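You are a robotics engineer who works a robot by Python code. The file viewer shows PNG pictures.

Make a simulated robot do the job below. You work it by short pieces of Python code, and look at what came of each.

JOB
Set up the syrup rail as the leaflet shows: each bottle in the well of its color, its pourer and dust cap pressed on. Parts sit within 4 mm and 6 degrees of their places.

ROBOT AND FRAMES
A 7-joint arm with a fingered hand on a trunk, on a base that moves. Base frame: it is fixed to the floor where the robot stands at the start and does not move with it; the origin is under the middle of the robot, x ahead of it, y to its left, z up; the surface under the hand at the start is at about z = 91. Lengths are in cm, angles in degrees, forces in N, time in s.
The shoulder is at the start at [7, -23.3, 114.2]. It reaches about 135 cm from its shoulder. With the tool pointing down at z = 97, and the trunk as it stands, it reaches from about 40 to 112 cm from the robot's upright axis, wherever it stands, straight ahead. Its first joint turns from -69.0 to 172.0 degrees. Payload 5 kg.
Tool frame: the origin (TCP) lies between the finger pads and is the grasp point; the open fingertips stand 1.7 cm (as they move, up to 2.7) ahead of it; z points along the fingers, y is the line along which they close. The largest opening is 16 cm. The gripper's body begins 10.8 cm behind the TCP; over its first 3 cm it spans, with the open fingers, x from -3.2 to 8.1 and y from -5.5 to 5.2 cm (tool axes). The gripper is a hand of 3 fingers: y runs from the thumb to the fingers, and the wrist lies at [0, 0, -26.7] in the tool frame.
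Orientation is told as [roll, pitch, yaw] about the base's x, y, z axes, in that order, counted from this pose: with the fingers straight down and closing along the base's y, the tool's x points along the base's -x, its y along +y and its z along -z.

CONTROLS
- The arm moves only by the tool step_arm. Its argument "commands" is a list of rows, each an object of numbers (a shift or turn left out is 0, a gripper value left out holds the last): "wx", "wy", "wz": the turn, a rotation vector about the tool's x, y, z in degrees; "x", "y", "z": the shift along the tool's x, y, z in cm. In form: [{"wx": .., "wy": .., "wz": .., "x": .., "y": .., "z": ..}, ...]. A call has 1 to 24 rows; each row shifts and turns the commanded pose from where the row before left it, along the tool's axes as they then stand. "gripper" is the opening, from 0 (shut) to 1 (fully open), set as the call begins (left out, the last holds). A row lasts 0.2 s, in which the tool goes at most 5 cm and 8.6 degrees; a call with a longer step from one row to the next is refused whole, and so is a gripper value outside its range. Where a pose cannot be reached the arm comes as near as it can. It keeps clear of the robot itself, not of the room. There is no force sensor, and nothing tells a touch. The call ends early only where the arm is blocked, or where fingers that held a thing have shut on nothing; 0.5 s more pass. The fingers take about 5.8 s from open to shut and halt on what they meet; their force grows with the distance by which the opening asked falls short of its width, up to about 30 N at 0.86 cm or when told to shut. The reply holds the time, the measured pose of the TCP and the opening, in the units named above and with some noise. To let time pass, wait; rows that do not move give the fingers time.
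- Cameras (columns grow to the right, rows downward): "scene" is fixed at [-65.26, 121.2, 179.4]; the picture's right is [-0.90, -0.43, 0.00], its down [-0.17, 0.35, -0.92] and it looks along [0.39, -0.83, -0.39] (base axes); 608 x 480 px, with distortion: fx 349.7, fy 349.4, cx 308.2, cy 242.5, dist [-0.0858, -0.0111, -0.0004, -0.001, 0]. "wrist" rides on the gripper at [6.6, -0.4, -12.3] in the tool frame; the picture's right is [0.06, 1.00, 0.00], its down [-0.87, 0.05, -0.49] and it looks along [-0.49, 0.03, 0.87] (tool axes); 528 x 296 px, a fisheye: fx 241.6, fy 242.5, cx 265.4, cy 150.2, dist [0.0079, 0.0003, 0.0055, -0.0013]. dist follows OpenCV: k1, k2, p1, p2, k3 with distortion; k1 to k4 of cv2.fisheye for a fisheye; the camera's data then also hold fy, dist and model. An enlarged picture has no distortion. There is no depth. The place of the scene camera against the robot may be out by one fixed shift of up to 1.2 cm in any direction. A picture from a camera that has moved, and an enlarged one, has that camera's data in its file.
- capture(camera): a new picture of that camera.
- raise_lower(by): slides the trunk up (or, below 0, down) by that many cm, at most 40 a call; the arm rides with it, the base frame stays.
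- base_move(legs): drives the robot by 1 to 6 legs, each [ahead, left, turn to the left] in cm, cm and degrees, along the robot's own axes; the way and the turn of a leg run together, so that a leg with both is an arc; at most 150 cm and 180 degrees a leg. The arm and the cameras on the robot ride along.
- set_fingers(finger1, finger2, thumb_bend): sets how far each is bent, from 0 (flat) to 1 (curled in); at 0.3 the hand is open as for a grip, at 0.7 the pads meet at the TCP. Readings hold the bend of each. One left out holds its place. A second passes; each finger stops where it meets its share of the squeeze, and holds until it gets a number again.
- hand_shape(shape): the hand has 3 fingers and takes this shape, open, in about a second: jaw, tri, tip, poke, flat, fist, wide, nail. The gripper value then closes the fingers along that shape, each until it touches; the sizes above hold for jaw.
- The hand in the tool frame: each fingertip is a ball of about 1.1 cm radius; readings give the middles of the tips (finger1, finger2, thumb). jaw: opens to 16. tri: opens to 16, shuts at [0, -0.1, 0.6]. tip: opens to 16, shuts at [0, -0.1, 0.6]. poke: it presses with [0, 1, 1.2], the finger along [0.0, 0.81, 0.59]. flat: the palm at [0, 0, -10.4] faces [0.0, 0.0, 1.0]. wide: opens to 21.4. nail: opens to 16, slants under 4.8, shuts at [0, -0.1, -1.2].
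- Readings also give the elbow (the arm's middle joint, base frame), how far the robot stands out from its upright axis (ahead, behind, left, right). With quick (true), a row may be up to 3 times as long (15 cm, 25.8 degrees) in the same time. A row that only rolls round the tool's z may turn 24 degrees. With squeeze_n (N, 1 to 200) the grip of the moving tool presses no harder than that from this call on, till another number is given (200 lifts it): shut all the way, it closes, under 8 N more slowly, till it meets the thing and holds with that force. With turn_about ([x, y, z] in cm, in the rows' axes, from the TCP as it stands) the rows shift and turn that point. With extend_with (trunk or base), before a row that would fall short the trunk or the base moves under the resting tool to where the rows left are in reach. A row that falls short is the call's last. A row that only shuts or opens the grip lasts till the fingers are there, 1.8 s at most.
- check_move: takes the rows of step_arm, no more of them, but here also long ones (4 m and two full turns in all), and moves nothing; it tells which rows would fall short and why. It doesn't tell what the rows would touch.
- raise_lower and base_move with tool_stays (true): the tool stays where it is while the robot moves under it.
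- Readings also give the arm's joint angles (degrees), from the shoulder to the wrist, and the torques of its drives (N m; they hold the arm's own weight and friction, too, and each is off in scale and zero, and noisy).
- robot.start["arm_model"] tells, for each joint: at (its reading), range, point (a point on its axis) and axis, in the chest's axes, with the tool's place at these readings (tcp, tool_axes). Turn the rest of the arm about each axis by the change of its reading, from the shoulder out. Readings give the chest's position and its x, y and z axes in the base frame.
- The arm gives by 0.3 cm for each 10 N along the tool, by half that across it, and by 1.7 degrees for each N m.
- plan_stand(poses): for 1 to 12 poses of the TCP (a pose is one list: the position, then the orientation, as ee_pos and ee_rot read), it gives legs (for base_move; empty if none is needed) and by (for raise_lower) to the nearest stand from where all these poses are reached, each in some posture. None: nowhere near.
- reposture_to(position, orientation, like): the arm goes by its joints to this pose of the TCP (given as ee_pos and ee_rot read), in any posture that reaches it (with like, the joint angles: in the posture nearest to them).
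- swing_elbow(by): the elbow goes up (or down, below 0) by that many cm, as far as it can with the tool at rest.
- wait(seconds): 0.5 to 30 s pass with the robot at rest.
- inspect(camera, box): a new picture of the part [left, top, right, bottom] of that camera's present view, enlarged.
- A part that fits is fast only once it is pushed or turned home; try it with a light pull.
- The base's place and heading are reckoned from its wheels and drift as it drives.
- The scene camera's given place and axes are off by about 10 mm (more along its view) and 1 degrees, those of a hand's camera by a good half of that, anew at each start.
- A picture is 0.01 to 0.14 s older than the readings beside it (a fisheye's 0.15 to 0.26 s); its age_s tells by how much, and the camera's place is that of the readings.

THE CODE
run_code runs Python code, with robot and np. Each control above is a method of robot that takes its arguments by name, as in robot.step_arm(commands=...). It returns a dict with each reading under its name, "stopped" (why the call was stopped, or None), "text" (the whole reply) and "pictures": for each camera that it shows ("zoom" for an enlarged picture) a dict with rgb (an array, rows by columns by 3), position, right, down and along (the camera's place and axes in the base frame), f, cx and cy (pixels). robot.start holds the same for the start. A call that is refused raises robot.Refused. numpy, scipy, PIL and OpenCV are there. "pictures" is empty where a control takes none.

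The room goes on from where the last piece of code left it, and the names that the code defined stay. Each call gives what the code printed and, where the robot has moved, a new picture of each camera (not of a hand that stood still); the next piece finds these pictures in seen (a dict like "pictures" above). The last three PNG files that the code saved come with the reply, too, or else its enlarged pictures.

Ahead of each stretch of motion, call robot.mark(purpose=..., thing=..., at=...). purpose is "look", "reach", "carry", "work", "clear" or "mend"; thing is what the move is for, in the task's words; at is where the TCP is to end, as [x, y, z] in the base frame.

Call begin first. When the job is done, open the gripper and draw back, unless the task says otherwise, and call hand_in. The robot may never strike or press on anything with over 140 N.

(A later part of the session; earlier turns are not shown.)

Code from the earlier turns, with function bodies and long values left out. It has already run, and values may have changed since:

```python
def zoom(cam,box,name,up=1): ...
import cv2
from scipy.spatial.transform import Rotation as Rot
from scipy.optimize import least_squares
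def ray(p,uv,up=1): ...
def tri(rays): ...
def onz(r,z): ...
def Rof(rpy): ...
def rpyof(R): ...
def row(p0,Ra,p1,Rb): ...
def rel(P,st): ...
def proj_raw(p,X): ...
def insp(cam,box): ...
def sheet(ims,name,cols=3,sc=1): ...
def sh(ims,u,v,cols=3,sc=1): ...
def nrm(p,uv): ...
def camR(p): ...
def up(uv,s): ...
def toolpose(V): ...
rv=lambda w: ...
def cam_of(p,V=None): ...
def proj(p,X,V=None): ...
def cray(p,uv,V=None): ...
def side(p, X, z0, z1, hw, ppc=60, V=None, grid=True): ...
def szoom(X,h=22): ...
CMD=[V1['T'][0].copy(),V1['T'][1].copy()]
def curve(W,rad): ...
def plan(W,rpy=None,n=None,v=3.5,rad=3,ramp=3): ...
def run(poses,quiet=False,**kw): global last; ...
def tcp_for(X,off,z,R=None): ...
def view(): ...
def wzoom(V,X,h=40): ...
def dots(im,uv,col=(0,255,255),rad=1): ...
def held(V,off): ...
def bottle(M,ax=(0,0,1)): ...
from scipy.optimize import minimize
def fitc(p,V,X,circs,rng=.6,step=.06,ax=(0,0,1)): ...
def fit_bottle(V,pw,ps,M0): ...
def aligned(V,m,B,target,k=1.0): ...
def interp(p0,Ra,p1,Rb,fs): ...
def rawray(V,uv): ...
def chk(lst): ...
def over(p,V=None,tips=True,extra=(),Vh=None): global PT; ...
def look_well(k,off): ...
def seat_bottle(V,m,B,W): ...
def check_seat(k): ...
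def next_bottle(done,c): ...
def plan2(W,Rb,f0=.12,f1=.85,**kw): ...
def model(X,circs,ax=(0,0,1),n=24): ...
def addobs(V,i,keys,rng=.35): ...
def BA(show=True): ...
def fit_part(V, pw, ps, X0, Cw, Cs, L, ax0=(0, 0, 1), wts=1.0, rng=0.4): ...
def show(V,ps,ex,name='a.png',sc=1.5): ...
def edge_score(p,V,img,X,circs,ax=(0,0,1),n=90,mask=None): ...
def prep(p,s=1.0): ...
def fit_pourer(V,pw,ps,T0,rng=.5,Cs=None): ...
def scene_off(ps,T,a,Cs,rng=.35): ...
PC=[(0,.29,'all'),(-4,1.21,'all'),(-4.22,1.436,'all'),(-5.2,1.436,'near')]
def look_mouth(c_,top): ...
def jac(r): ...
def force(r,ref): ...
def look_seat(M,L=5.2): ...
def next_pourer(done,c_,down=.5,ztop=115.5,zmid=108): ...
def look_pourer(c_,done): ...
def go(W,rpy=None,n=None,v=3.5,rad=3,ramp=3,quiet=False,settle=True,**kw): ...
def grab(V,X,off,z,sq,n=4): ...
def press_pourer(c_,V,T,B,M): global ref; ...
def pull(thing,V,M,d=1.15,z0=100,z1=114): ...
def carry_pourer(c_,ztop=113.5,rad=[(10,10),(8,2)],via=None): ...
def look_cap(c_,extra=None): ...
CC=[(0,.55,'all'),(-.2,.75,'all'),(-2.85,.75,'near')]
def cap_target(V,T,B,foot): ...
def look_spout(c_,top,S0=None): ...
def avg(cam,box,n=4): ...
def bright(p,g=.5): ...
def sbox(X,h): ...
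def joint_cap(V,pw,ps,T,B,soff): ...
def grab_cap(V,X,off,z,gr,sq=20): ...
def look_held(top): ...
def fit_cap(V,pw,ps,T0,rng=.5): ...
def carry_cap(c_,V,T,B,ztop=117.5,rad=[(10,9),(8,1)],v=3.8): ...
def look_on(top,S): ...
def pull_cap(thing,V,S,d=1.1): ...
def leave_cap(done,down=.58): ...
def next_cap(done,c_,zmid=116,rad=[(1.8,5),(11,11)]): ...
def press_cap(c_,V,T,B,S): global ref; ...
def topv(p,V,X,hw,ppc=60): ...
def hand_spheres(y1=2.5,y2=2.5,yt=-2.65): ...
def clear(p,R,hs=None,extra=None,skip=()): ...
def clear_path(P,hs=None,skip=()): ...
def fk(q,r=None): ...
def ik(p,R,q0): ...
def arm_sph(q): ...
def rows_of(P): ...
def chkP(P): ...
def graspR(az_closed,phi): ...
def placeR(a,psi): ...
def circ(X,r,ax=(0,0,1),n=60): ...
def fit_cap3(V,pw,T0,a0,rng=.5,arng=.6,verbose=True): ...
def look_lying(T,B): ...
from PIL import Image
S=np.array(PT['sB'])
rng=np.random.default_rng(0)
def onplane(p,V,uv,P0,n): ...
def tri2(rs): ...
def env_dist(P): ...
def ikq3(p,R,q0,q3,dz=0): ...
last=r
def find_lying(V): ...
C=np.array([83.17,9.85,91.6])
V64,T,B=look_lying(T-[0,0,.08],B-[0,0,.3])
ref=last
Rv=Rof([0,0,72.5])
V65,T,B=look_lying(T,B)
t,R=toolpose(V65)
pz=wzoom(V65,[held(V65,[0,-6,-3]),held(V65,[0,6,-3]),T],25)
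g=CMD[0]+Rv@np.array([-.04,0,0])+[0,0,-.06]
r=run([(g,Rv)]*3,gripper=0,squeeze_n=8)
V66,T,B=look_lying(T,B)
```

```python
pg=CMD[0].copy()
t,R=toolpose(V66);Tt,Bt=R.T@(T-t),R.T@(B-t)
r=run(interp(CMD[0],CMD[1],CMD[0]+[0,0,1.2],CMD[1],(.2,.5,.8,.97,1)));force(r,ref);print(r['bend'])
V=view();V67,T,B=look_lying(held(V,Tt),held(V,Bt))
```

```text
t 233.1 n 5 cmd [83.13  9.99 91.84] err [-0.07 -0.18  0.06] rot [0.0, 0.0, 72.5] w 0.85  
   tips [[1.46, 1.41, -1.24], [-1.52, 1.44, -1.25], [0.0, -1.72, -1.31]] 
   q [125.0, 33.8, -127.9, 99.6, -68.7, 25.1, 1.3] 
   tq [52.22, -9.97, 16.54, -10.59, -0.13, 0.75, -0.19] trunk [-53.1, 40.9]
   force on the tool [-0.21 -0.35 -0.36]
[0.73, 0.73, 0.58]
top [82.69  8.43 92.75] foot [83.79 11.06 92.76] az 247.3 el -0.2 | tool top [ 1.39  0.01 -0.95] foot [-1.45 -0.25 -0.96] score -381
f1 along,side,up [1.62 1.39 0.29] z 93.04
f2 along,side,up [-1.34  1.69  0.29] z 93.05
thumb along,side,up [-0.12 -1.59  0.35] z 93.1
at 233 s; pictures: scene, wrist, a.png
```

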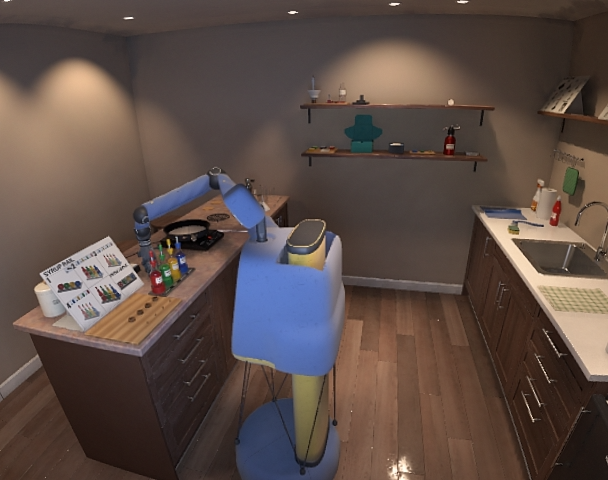

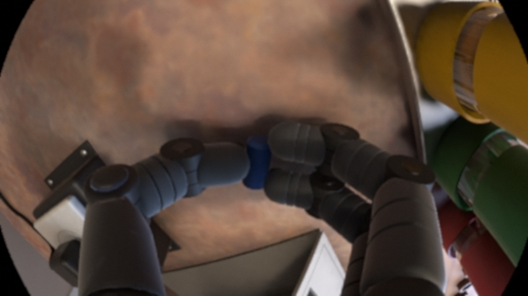

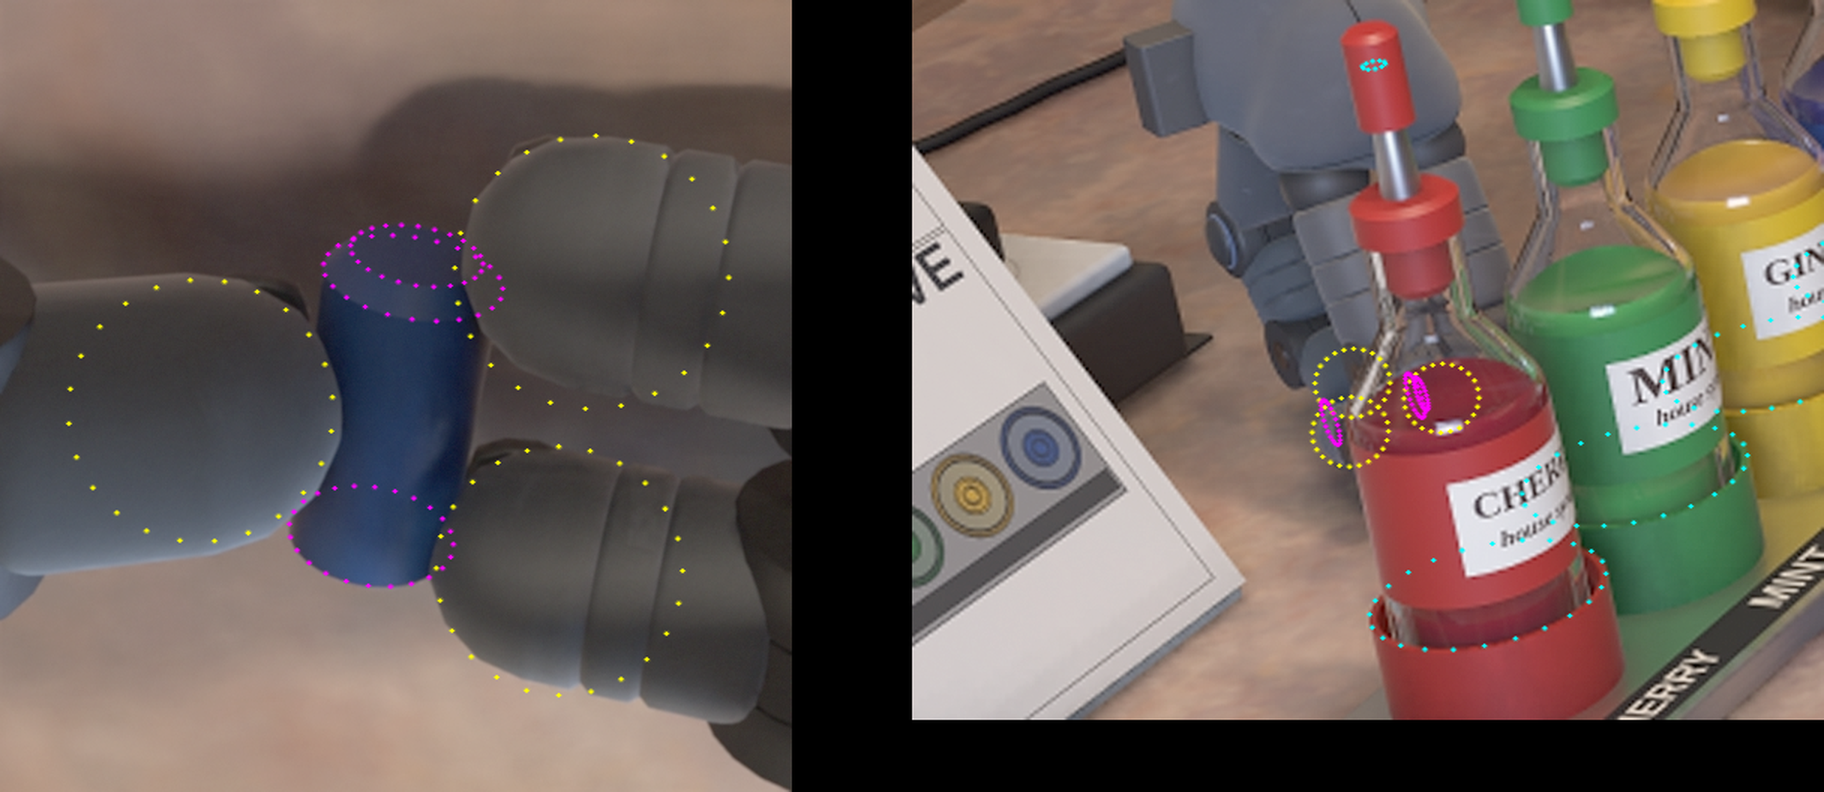

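```python
box=[215,115,305,205]
a0=avg('wrist',box,3)
r=robot.wait(seconds=1.5);last=r;print(r['time'],r['grip_width'],r['fingertips'])
a1=avg('wrist',box,3)
V68,T,B=look_lying(T,B)
d=np.clip(128+4*(bright(a1,.5)['rgb'].astype(int)-bright(a0,.5)['rgb']),0,255).astype(np.uint8)
sheet([bright(a0,.5),bright(a1,.5),d],'a.png',sc=1.2)
```

```text
234.6 0.85 [[1.46, 1.41, -1.24], [-1.52, 1.44, -1.25], [0.0, -1.72, -1.31]]
top [82.68  8.41 92.77] foot [83.79 11.04 92.77] az 247.0 el 0.0 | tool top [ 1.41  0.02 -0.98] foot [-1.43 -0.26 -0.98] score -385
f1 along,side,up [1.61 1.38 0.26] z 93.03
f2 along,side,up [-1.35  1.7   0.27] z 93.04
thumb along,side,up [-0.14 -1.59  0.33] z 93.1
at 235 s; pictures: scene, wrist, a.png
```

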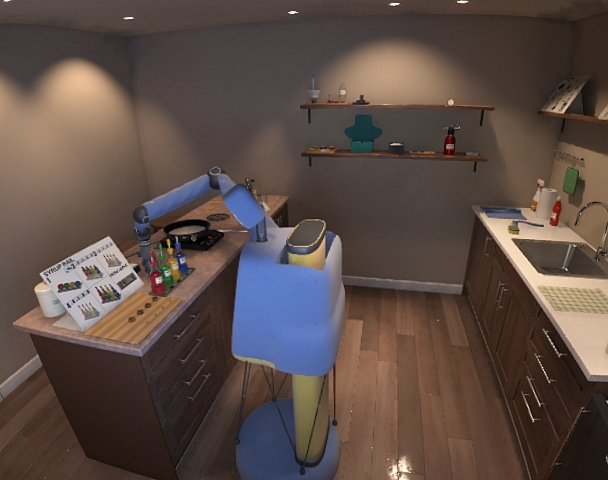

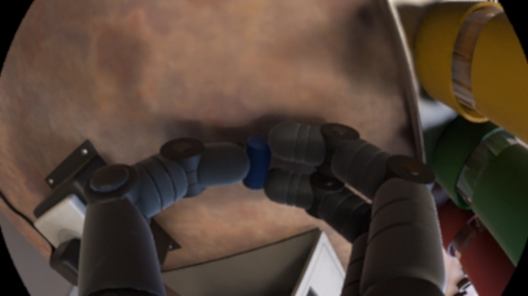

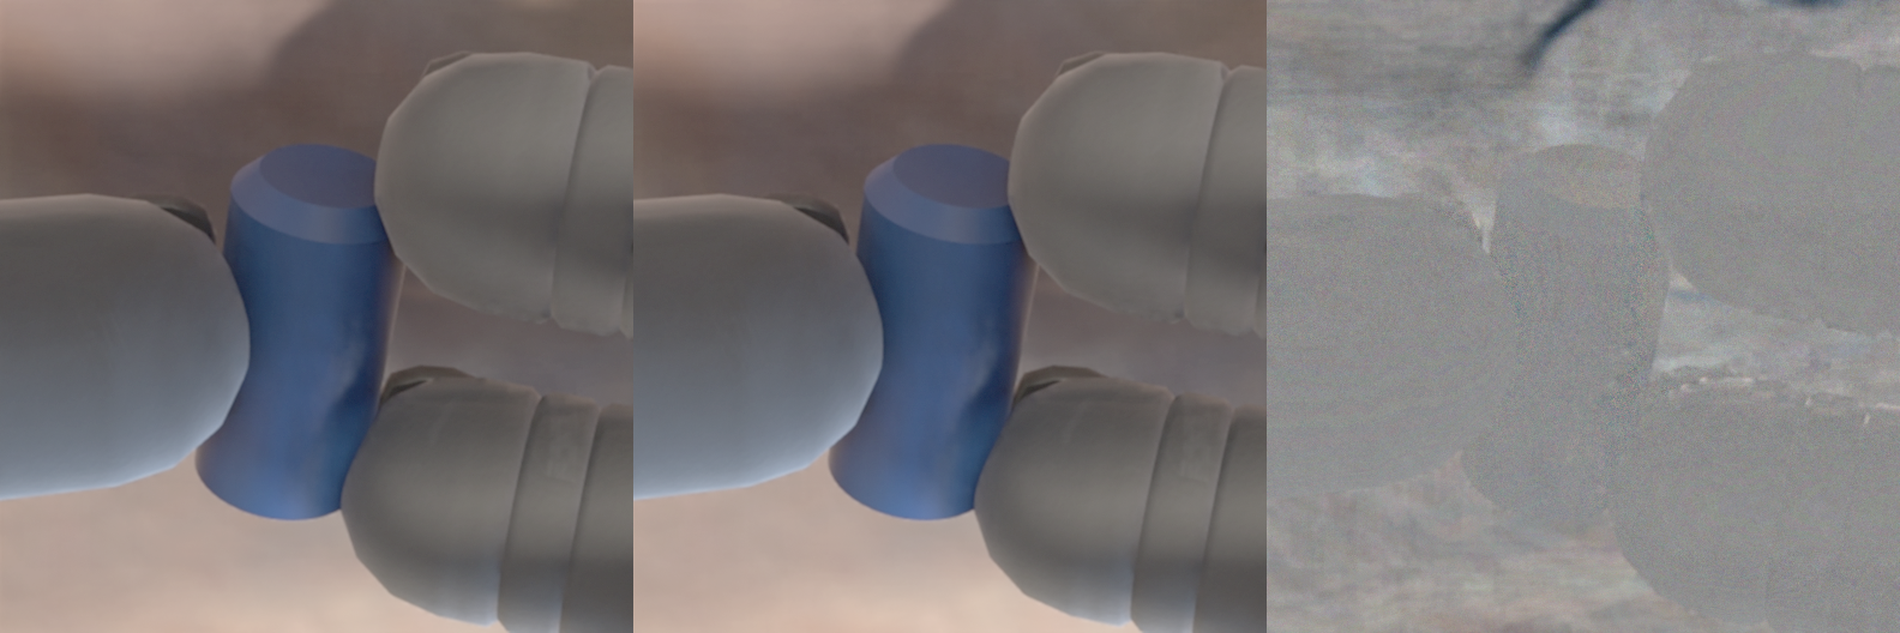

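```python
Tt=np.array([1.40,.02,-.96]);Bt=np.array([-1.44,-.26,-.96])
def nail_spheres(o=0):
    L=[]
    def seg(a,b,ra,rb,nm,n=4):
        for f in np.linspace(0,1,n): L.append((*(np.array(a)*(1-f)+np.array(b)*f),ra*(1-f)+rb*f,nm))
    for xf,nm in ((1.5,'f1'),(-1.5,'f2')):
        D=(xf,4.0+o,-1.6);P=(xf,6.1+o*.6,-5.5)
        seg((xf,1.45+o,-1.25),D,.95,1.1,nm+'tip');seg(D,P,1.45,1.6,nm+'mid');seg(P,(xf,3.9,-11),1.5,1.5,nm+'prox',5)
    D=(0,-4.4-o,-2.1);M_=(0,-6.6-o*.6,-5.6)
    seg((0,-1.7-o,-1.3),D,1.15,1.25,'ttip');seg(D,M_,1.55,1.9,'tmid');seg(M_,(0,-3.3,-11.5),1.8,1.6,'tprox',5)
    seg((0,-2.7,-13.6),(0,2.7,-13.6),3.8,3.8,'palm');seg((4,-.3,-13.3),(7.4,-.2,-13.3),1.2,2.1,'cam',2)
    seg((0,0,-18),(0,0,-22),3.9,4,'flange',3);L.append((0,0,-26.7,5.3,'wrist'))
    return np.array([l[:3] for l in L]),np.array([l[3] for l in L]),[l[4] for l in L]
hs=nail_spheres()
Rp=placeR(Tt-Bt,138);pseat=S+[0,0,-1.8-.7]-Rp@Bt
qe,e=ikq3(pseat,Rp,np.array([124,52,-138,87,-64,111,97.]),-122);print(pseat,qe.round(0),clear(pseat,Rp,hs,arm_sph(qe)));print(fk(qe)[0])
vs=[(k,v) for k,v in globals().items() if k[0]=='V' and k[1:].isdigit() and isinstance(v,dict) and abs(v['r']['ee_pos'][1]+1.5)<3 and v['r']['ee_pos'][0]>65]
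print([(k,v['r']['ee_pos']) for k,v in vs])
V=max((v for k,v in vs),key=lambda v:v['r']['ee_pos'][2])
im=cv2.resize(bright(V['raw'],.6)['rgb'],None,fx=2.5,fy=2.5)
line=np.array([pseat+Rp@np.array([-3.8,0,-z]) for z in np.arange(0,33,2.)])
for X,col in ((line,(255,255,0)),(line*[1,1,0]+[0,0,90.9],(0,255,255))):
    for u,v in proj(V['raw'],X,V): cv2.circle(im,(int(u*2.5),int(v*2.5)),3,col,-1)
Image.fromarray(im).save('a.png')
ps=bright(szoom([80,-12,104],50),.7);im=ps['rgb'].copy()
for X,col in ((line,(255,255,0)),(line*[1,1,0]+[0,0,90.9],(0,255,255)),(np.linspace([69.3,-12,106],[84,-24,102],8),(255,0,255))):
    for u,v in proj(ps,X): cv2.circle(im,(int(u),int(v)),2,col,-1)
sheet([im],'b.png',sc=2)
```

```text
[ 70.79  -0.77 111.3 ] [ 115.   59. -122.   90.  -52.  104.  112.] {'leaflet': (20.5, 'f2mid'), 'socket': (21.6, 'f2mid'), 'bottleB': (0.1, 'ttip'), 'bottleY': (4.2, 'f2mid'), 'bottleG': (10.8, 'f2mid'), 'bottleR': (17.9, 'f2mid'), 'pan': (2.0, 'wrist')}
[[  9.92   3.39 114.05]
 [ 11.88  -5.19 114.03]
 [ 22.81 -17.48 117.72]
 [ 51.17 -43.77 125.69]
 [ 86.05 -20.18 119.4 ]
 [ 90.6  -18.62 111.29]
 [ 86.51 -14.94 111.3 ]
 [ 70.79  -0.77 111.3 ]]
[('V5', [71.03, -0.76, 111.64]), ('V6', [71.06, -1.65, 106.51]), ('V19', [71.07, -1.22, 111.55]), ('V20', [71.19, -1.61, 108.52]), ('V21', [71.23, -1.45, 108.29]), ('V22', [71.29, -1.55, 108.67]), ('V36', [71.26, -1.59, 116.62]), ('V37', [71.71, -2.62, 115.71]), ('V38', [71.71, -2.62, 115.71])]
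at 235 s; pictures: a.png, b.png
```

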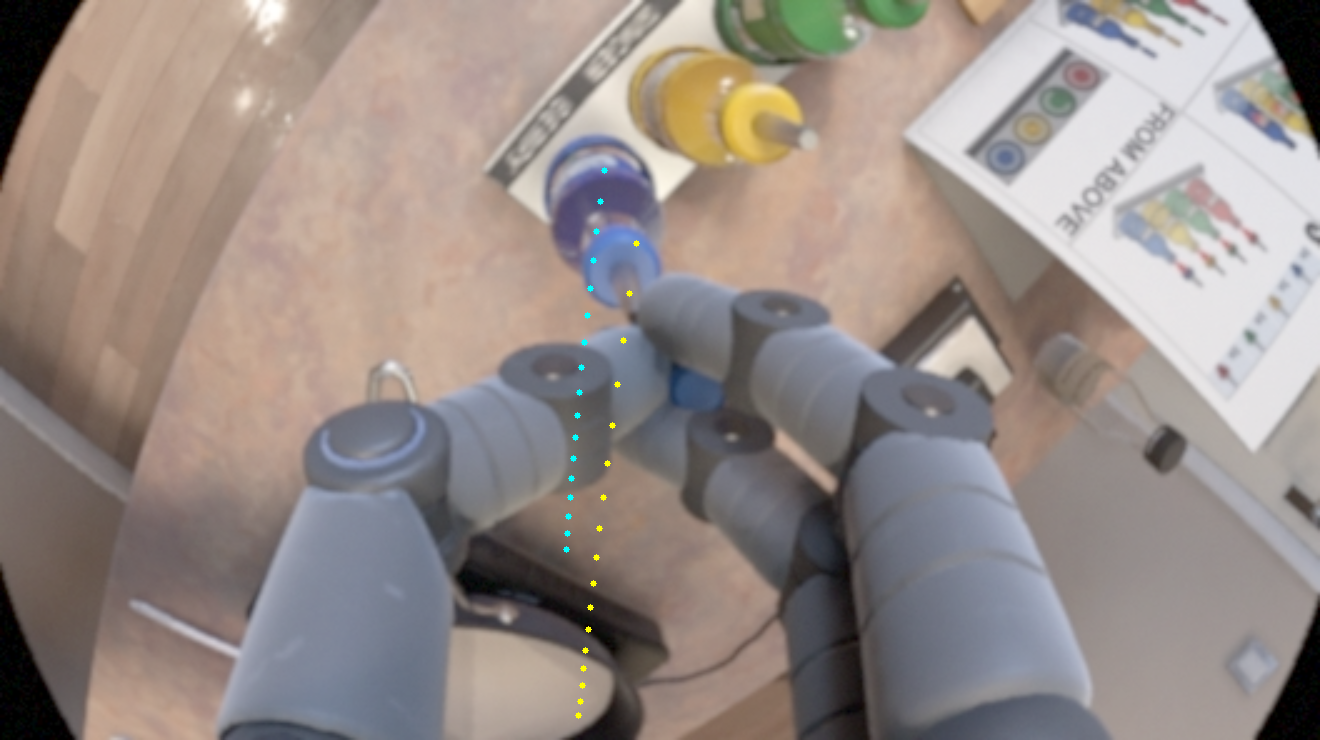

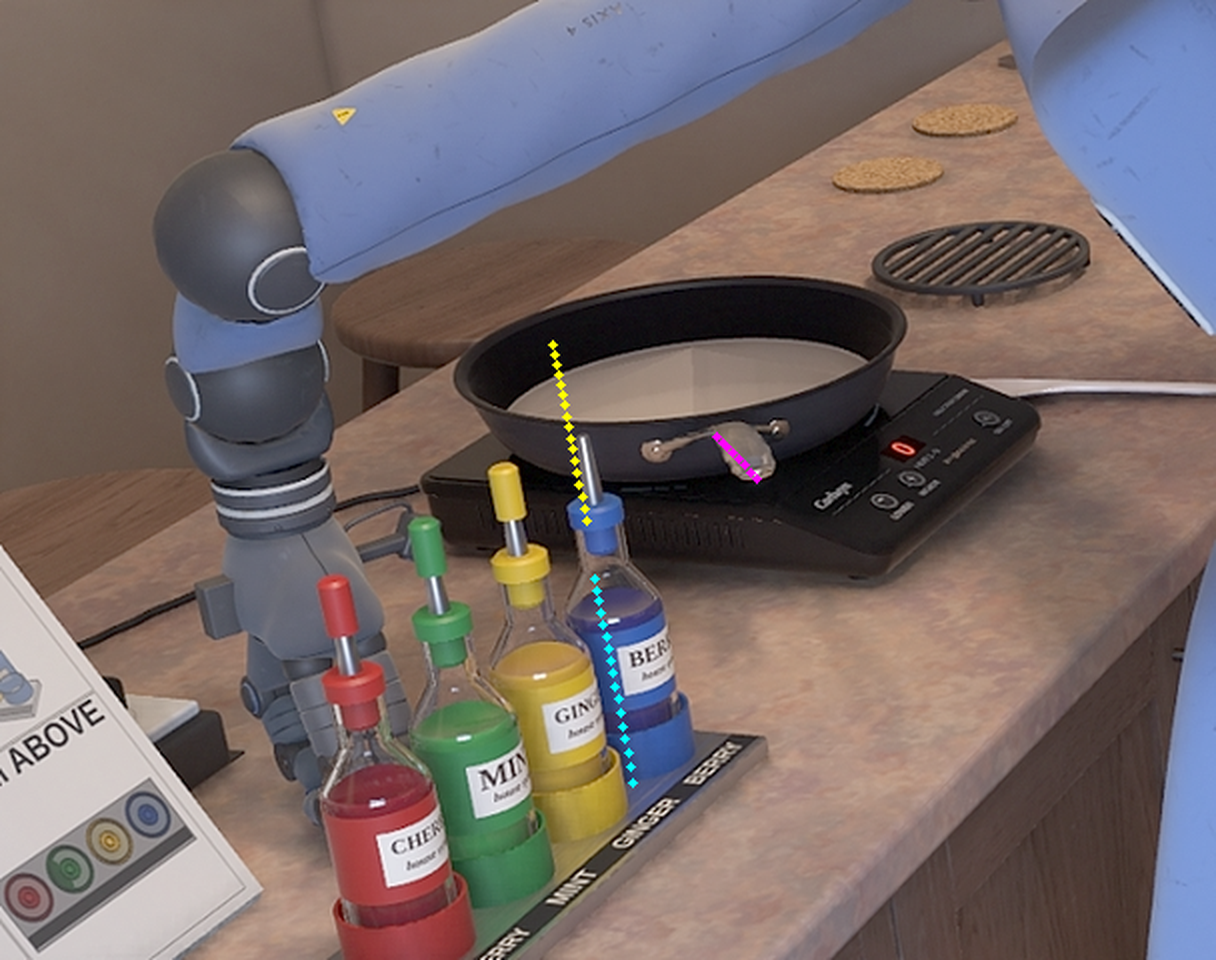

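```python
print('rivet',tri2([cray(V['raw'],(508/2.5,612/2.5),V),cray(ps,(655/2,448/2))]),'tip',tri2([cray(V['raw'],(388/2.5,362/2.5),V),cray(ps,(757/2,478/2))]))
qn=np.array(last['joint angles']);phov=S+[0,0,2.0]-Rp@Bt
qa,_=ikq3(CMD[0]+[0,0,6],CMD[1],qn,-128);qb,_=ikq3(phov+[0,0,2],Rp,qe,-122)
Ra0,Rb0=fk(qa)[1],fk(qb)[1]
def Rmid(f): return Rot.from_matrix(fk(qa+(qb-qa)*f)[1]).as_matrix() if 0<f<1 else (CMD[1] if f<=0 else Rp)
Pp=plan([CMD[0]+[0,0,7],[80,3,117],phov+[1.5,0,3.6],phov],None,n=24,rad=6,ramp=4)
k=np.arange(24);w_=np.minimum(1,np.minimum(np.maximum(k-.6,0)/2.5,np.maximum(23-k,0)/2.5));fr=np.cumsum(w_)/w_.sum();fr[-2:]=1
P=[(p,Rmid(f_)) for (p,_),f_ in zip(Pp,fr)]
rw=rows_of(P);print([round(np.linalg.norm([r_['wx'],r_['wy'],r_['wz']]),1) for r_ in rw],[round(np.linalg.norm([r_['x'],r_['y'],r_['z']]),1) for r_ in rw])
print(chkP(P),clear_path(P,hs))
print(chkP(P[1::2]+[(pseat,Rp)]))
```

```text
rivet [ 87.38 -21.28 101.65] tip [ 69.47 -11.82 105.94]
[np.float64(0.0), np.float64(1.3), np.float64(4.5), np.float64(7.6), np.float64(7.8), np.float64(7.8), np.float64(7.7), np.float64(7.6), np.float64(7.5), np.float64(7.4), np.float64(7.3), np.float64(7.2), np.float64(7.1), np.float64(7.0), np.float64(6.9), np.float64(6.8), np.float64(6.7), np.float64(6.6), np.float64(6.5), np.float64(6.4), np.float64(6.3), np.float64(5.0), np.float64(2.5), np.float64(0.0)] [np.float64(0.3), np.float64(0.8), np.float64(1.2), np.float64(1.7), np.float64(1.8), np.float64(1.8), np.float64(1.8), np.float64(1.8), np.float64(1.8), np.float64(1.8), np.float64(1.8), np.float64(1.8), np.float64(1.8), np.float64(1.8), np.float64(1.8), np.float64(1.8), np.float64(1.8), np.float64(1.8), np.float64(1.8), np.float64(1.8), np.float64(1.7), np.float64(1.2), np.float64(0.8), np.float64(0.3)]
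would fall short: row 13, 14, 15, 16, 17, 18, 19, 20, 21, 22, 23 (row 13: joint 3 at its end (1 is at the shoulder); short by 0.9 cm and 4.0 degrees; another posture of the arm reaches the last pose; with extend_with the robot looks for a place from which the rows are in reach) {'leaflet': (4.4, 'f2mid', 0), 'socket': (4.4, 'tmid', 0), 'bottleB': (1.5, 'f2tip', 23), 'bottleY': (4.1, 'f1mid', 0), 'bottleG': (4.7, 'f1mid', 0), 'bottleR': (8.6, 'f2mid', 0), 'pan': (6.2, 'tmid', 23)}
would fall short: row 7, 8, 9, 10, 11, 12, 13 (row 7: joint 3 at its end (1 is at the shoulder); short by 2.7 cm and 11.0 degrees; another posture of the arm reaches the last pose; with extend_with the robot looks for a place from which the rows are in reach)
at 235 s; pictures: scene, wrist
```

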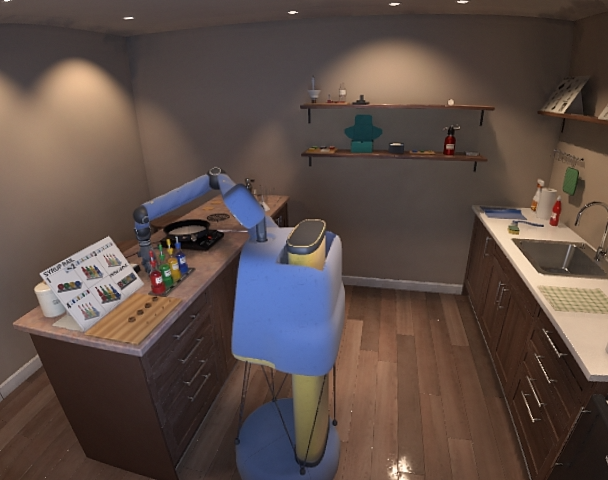

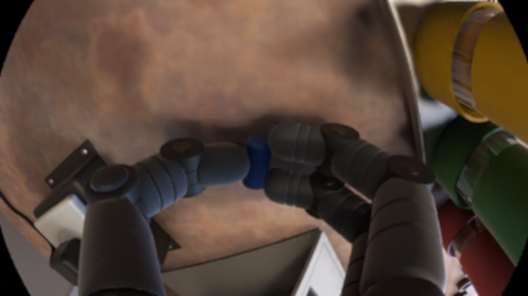

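```python
def blend_path(Pp,fr,qa,qb,Ra,Rb):
    out=[];qs=[]
    for (p,_),f in zip(Pp,fr):
        q=qa+(qb-qa)*f
        if 0<f<1:
            def e(x): q[[0,1,3]]=x;return fk(q)[0][7]-p
            q[[0,1,3]]=least_squares(e,q[[0,1,3]].copy()).x
            Q=Rot.from_matrix(fk(q)[1]).as_matrix()
        else: Q=Ra if f<=0 else Rb
        out.append((p,Q));qs.append(q)
    return out,qs
qa,_=ikq3(CMD[0]+[0,0,.3],CMD[1],qn,-128);qb,_=ikq3(phov+[0,0,.3],Rp,qe,-122)
Pp=plan([CMD[0]+[0,0,6],[78.5,4,114],phov+[1.5,.5,3.0],phov],None,n=24,rad=6,ramp=4)
P,qs=blend_path(Pp,fr,qa,qb,CMD[1],Rp)
rw=rows_of(P);print([float(round(np.linalg.norm([r_['wx'],r_['wy'],r_['wz']]),1)) for r_ in rw])
print(chkP(P),clear_path(P,hs))
print(chkP(P[1::2]+[(pseat,Rp)]))
for (p,Q),q_ in list(zip(P,qs))[1::2]: print(p.round(1),Q[:,2],q_.round(0),{k:v for k,v in clear(p,Q,hs,arm_sph(q_)).items() if v[0]<4})
```

```text
[0.0, 1.2, 4.6, 8.0, 8.2, 8.2, 8.1, 7.9, 7.8, 7.7, 7.5, 7.3, 7.1, 7.0, 6.9, 6.9, 6.9, 6.9, 7.1, 7.4, 8.1, 7.1, 3.8, 0.0]
every row is in reach {'leaflet': (4.4, 'f2mid', 0), 'socket': (4.4, 'tmid', 0), 'bottleB': (1.5, 'f2tip', 23), 'bottleY': (4.1, 'f1mid', 0), 'bottleG': (4.7, 'f1mid', 0), 'bottleR': (8.6, 'f2mid', 0), 'pan': (6.2, 'tmid', 23)}
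every row is in reach
[83.1 10.  92.8] [-0.    0.01 -1.  ] [ 125.   34. -128.   99.  -69.   26.    2.] {}
[83.   9.8 95.5] [-0.06  0.1  -0.99] [ 126.   36. -127.   97.  -68.   32.   10.] {}
[82.6  9.3 98.8] [-0.15  0.23 -0.96] [ 127.   39. -127.   95.  -67.   40.   21.] {}
[ 81.9   8.4 101.9] [-0.23  0.36 -0.91] [ 128.   42. -126.   93.  -65.   49.   32.] {}
[ 81.1   7.3 105. ] [-0.3   0.48 -0.83] [ 128.   46. -126.   91.  -64.   57.   43.] {}
[ 80.2   6.2 108. ] [-0.37  0.58 -0.73] [ 128.   48. -125.   89.  -63.   65.   54.] {}
[ 79.2   5.1 111. ] [-0.44  0.66 -0.61] [ 128.   51. -124.   87.  -62.   73.   65.] {}
[ 77.8   3.7 113.7] [-0.51  0.71 -0.48] [ 127.   53. -124.   86.  -60.   81.   76.] {'bottleB': (3.8, 'tmid')}
[ 75.9   2.2 116. ] [-0.58  0.74 -0.35] [ 126.   55. -123.   86.  -59.   89.   87.] {'bottleB': (2.2, 'tmid')}
[ 73.4   0.6 117.4] [-0.66  0.72 -0.19] [ 124.   57. -123.   87.  -58.   98.   98.] {'bottleB': (3.0, 'tmid')}
[ 71.3  -0.6 116.6] [-0.73  0.68 -0.04] [ 120.   58. -122.   89.  -57.  105.  108.] {'bottleB': (2.6, 'f2tip')}
[ 70.8  -0.8 115.8] [-0.74  0.67  0.  ] [ 119.   58. -122.   89.  -56.  107.  110.] {'bottleB': (1.5, 'f2tip')}
at 235 s; pictures: scene, wrist
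```

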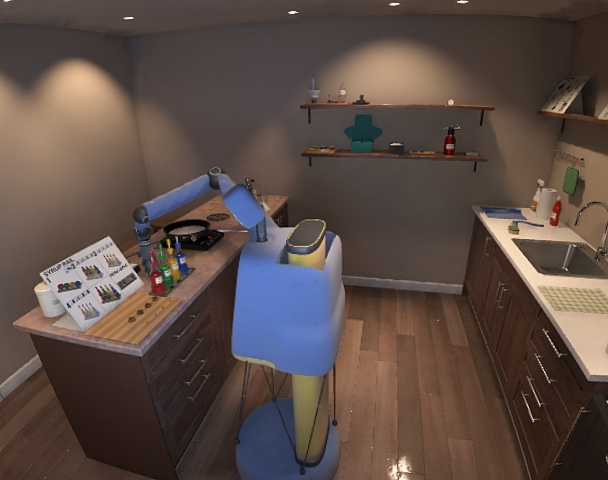

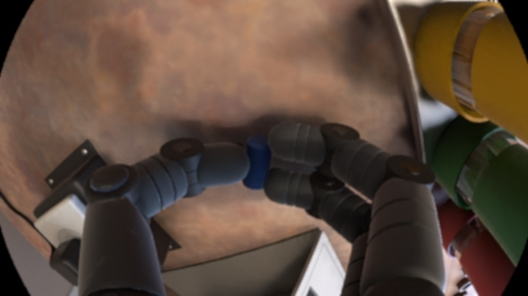

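```python
phov=S+[0,0,2.2]-Rp@Bt
Pp=plan([CMD[0]+[0,0,6],[79.3,4.6,114.8],phov+[1.5,.5,3.0],phov],None,n=24,rad=6,ramp=4)
P,qs=blend_path(Pp,fr,qa,qb,CMD[1],Rp)
c_=chkP(P);cl=clear_path(P,hs);print(c_,cl);assert c_.startswith('every') and chkP(P[1::2]+[(pseat,Rp)]).startswith('every')
robot.mark(purpose='carry',thing='blue dust cap',at=(S+[0,0,-1.1]-Rp@Bt).tolist())
r=run(P);print(r['elbow'])
def look_level():
    V=view();T0=held(V,Tt);V['w']=[wzoom(V,[T0,S-[0,0,5.5]],22)];V['s']=[avg('scene',sbox(S+[0,0,0],12),3)]
    T,B=fit_cap3(V,V['w'][0],T0,T0-held(V,Bt),.3,.3)
    ex=model(T,CC,T-B)+model(S,PC)
    sheet([over(bright(V['w'][0],.6),V,extra=ex),over(bright(V['s'][0],.7),None,Vh=V,extra=ex)],'a.png',sc=1.6)
    return V,T,B
V69,T,B=look_level()
```

```text
every row is in reach {'leaflet': (4.4, 'f2mid', 0), 'socket': (4.4, 'tmid', 0), 'bottleB': (1.7, 'f2tip', 23), 'bottleY': (4.1, 'f1mid', 0), 'bottleG': (4.7, 'f1mid', 0), 'bottleR': (8.6, 'f2mid', 0), 'pan': (6.4, 'tmid', 23)}
t 239.9 n 24 cmd [ 70.79  -0.77 116.  ] err [ 0.08 -0.38  0.08] rot [88.8, 84.4, 46.9] w 0.77  
   tips [[1.51, 1.35, -1.19], [-1.5, 1.17, -1.11], [0.0, -1.72, -1.31]] 
   q [119.3, 58.3, -121.6, 89.7, -56.9, 106.1, 110.6] 
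   tq [43.3, -16.61, 18.97, -7.94, 0.62, 2.19, 0.02] trunk [-53.1, 40.9]
[50.58, -43.11, 128.5]
top [ 71.44  -1.79 117.38] foot [ 71.45  -1.82 114.53] az 105.1 el 89.4 | tool top [ 1.33  0.03 -0.86] foot [-1.5  -0.26 -0.88] score -495
at 240 s; pictures: scene, wrist, a.png
```

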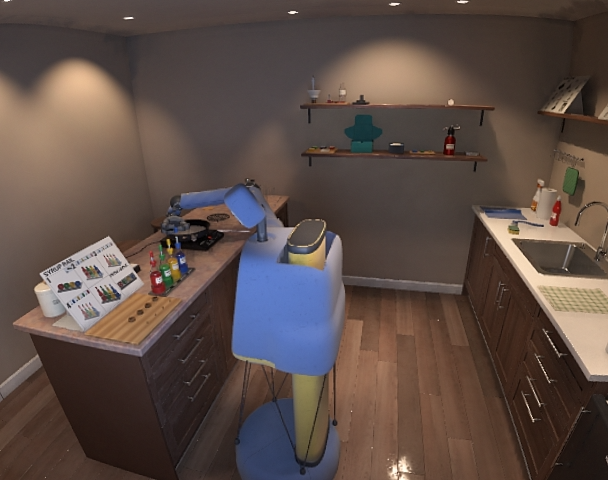

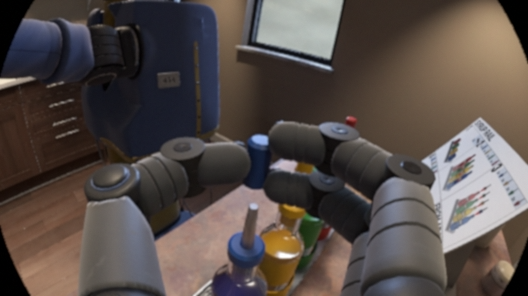

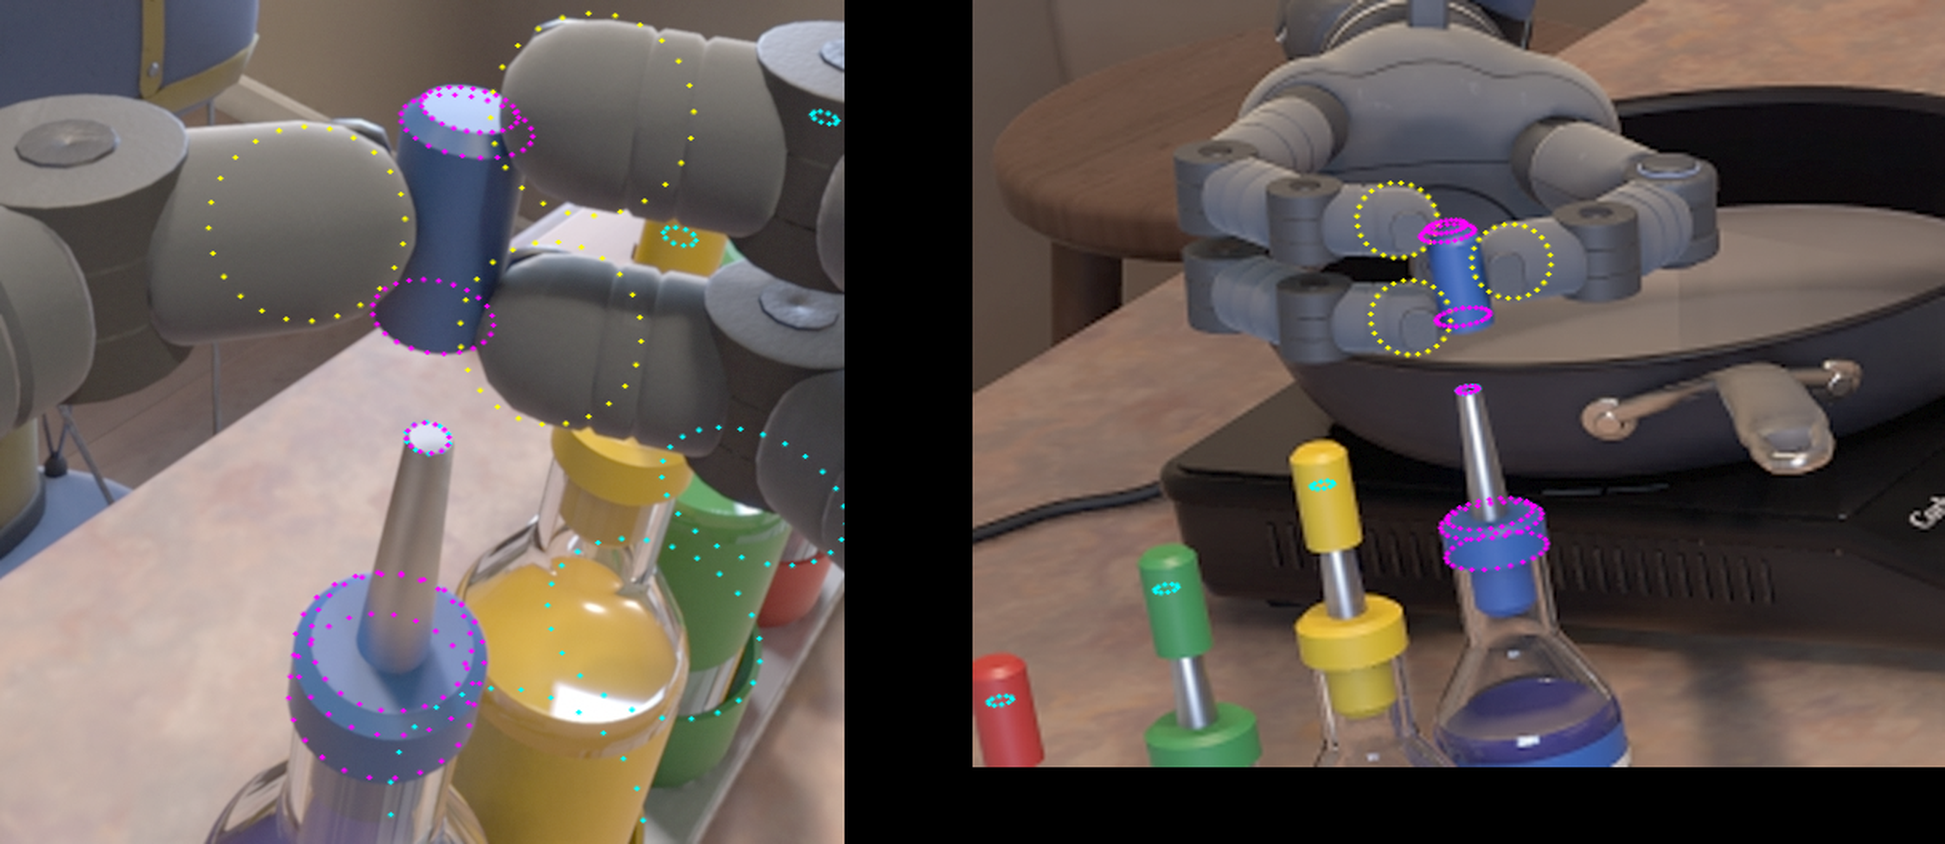

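```python
def both(V,X0,M,ax=(0,0,1),free_ax=False):
    pw=bright(V['w'][0],.6);p_s=bright(V['s'][0],.7);iw=prep(pw,1.3);is_=prep(p_s,1.3);ax=np.array(ax,float)/np.linalg.norm(ax)
    def f(x):
        a=ax+(np.r_[x[3:5],0]/2.85 if free_ax else 0)
        return -edge_score(pw,V,iw,X0+x[:3],M,a)-edge_score(p_s,None,is_,X0+x[:3],M,a)
    n=5 if free_ax else 3;best=None
    for i in range(5):
        x0=rng.normal(0,.04,n)*(i>0);s=minimize(f,x0,method='Nelder-Mead',options=dict(initial_simplex=np.r_[[x0],x0+np.eye(n)*.04],xatol=.002,fatol=.02))
        if best is None or s.fun<best.fun: best=s
    x=best.x;a=ax+(np.r_[x[3:5],0]/2.85 if free_ax else 0);return X0+x[:3],a/np.linalg.norm(a),best.fun
S1,_,sc=both(V69,S,PC+PC[:1]);T1,a1_,sc2=both(V69,T,CC,T-B,True);B1=T1-2.85*a1_
print(S1,sc,T1,B1,sc2,'to go',S1-B1)
ex=model(T1,CC,a1_)+model(S1,PC)
sheet([over(bright(V69['w'][0],.6),V69,extra=ex),over(bright(V69['s'][0],.7),None,Vh=V69,extra=ex)],'a.png',sc=1.6)
sheet([side(bright(V69['s'][0],.7),S1,107,118.5,3,75)],'b.png')
```

```text
[ 71.47  -1.51 112.35] -1447.0618037401991 [ 71.49  -1.81 117.4 ] [ 71.45  -1.81 114.55] -566.0968278869042 to go [ 0.02  0.3  -2.2 ]
at 240 s; pictures: a.png, b.png
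```

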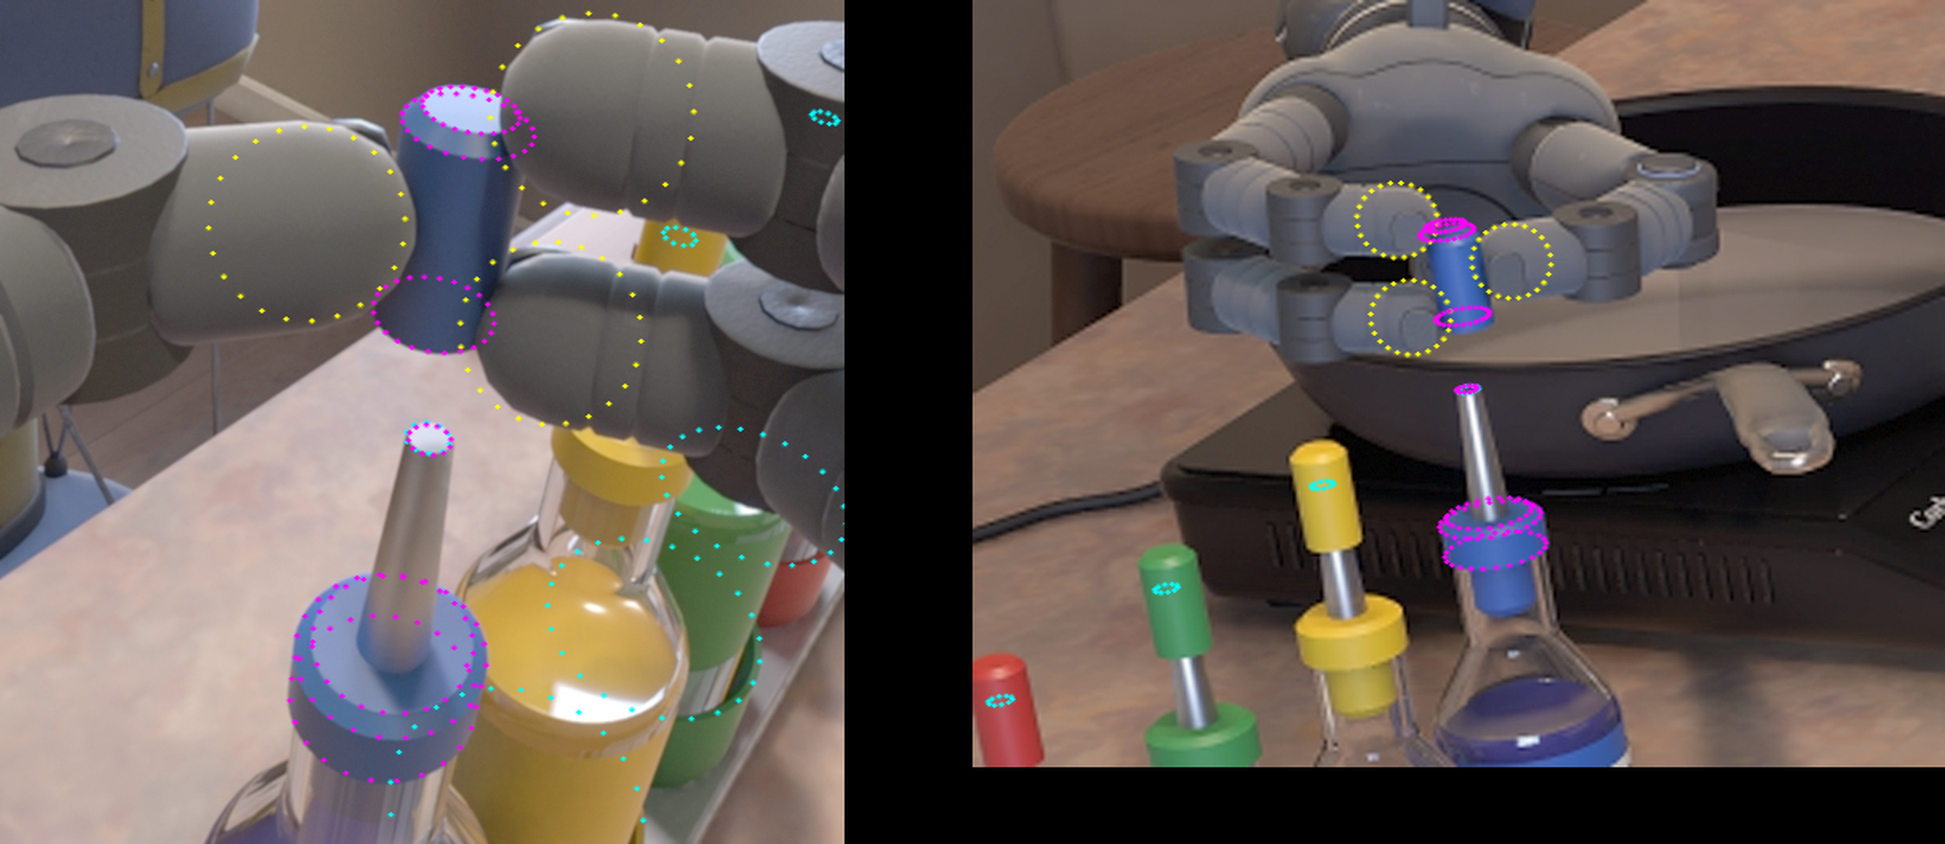

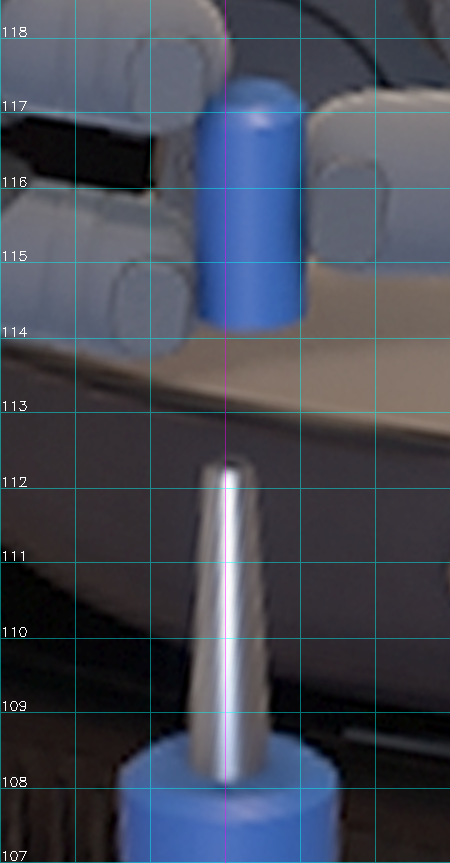

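```python
ey=np.array([.669,.743,0]);ez=np.array([-.743,.669,0])
g=CMD[0]+ey*.25+ez*.03+[0,0,-1.7]
r=go([g+[0,0,.8],g],n=4,ramp=2,rad=.8)
V70,T,B=look_level()
S1,_,sc=both(V70,S1,PC+PC[:1]*3);print(S1,'to go (side,depth,z)',(S1-B)@ey,(S1-B)@ez,(S1-B)[2])
sheet([side(bright(V70['s'][0],.7),S1,110.5,116.5,2,140),side(bright(V70['w'][0],.7),S1,110.5,116.5,2,140,V70)],'b.png')
print([ (cam_of(None,v)[0]-S1) for v in (None,V70)])
```

```text
t 241.5 n 5 cmd [ 70.93  -0.56 114.3 ] err [-0.17 -0.17 -0.14] rot [88.7, 84.4, 46.7] w 0.77  
   tips [[1.51, 1.35, -1.19], [-1.5, 1.17, -1.11], [0.0, -1.72, -1.31]] 
   q [116.1, 59.2, -118.7, 90.0, -54.6, 104.3, 113.1] 
   tq [43.99, -15.1, 20.29, -7.37, 0.71, 2.36, 0.13] trunk [-53.1, 40.9]
top [ 71.58  -1.41 115.51] foot [ 71.58  -1.42 112.66] az 84.6 el 89.7 | tool top [ 1.36  0.04 -0.92] foot [-1.47 -0.25 -0.92] score -492
[ 71.5   -1.39 112.23] to go (side,depth,z) -0.030473613486030723 0.078598079409076 -0.4294585901031098
[array([-136.31,  124.33,   66.79]), array([ 8.31, -8.41,  9.07])]
at 242 s; pictures: scene, wrist, a.png, b.png
```

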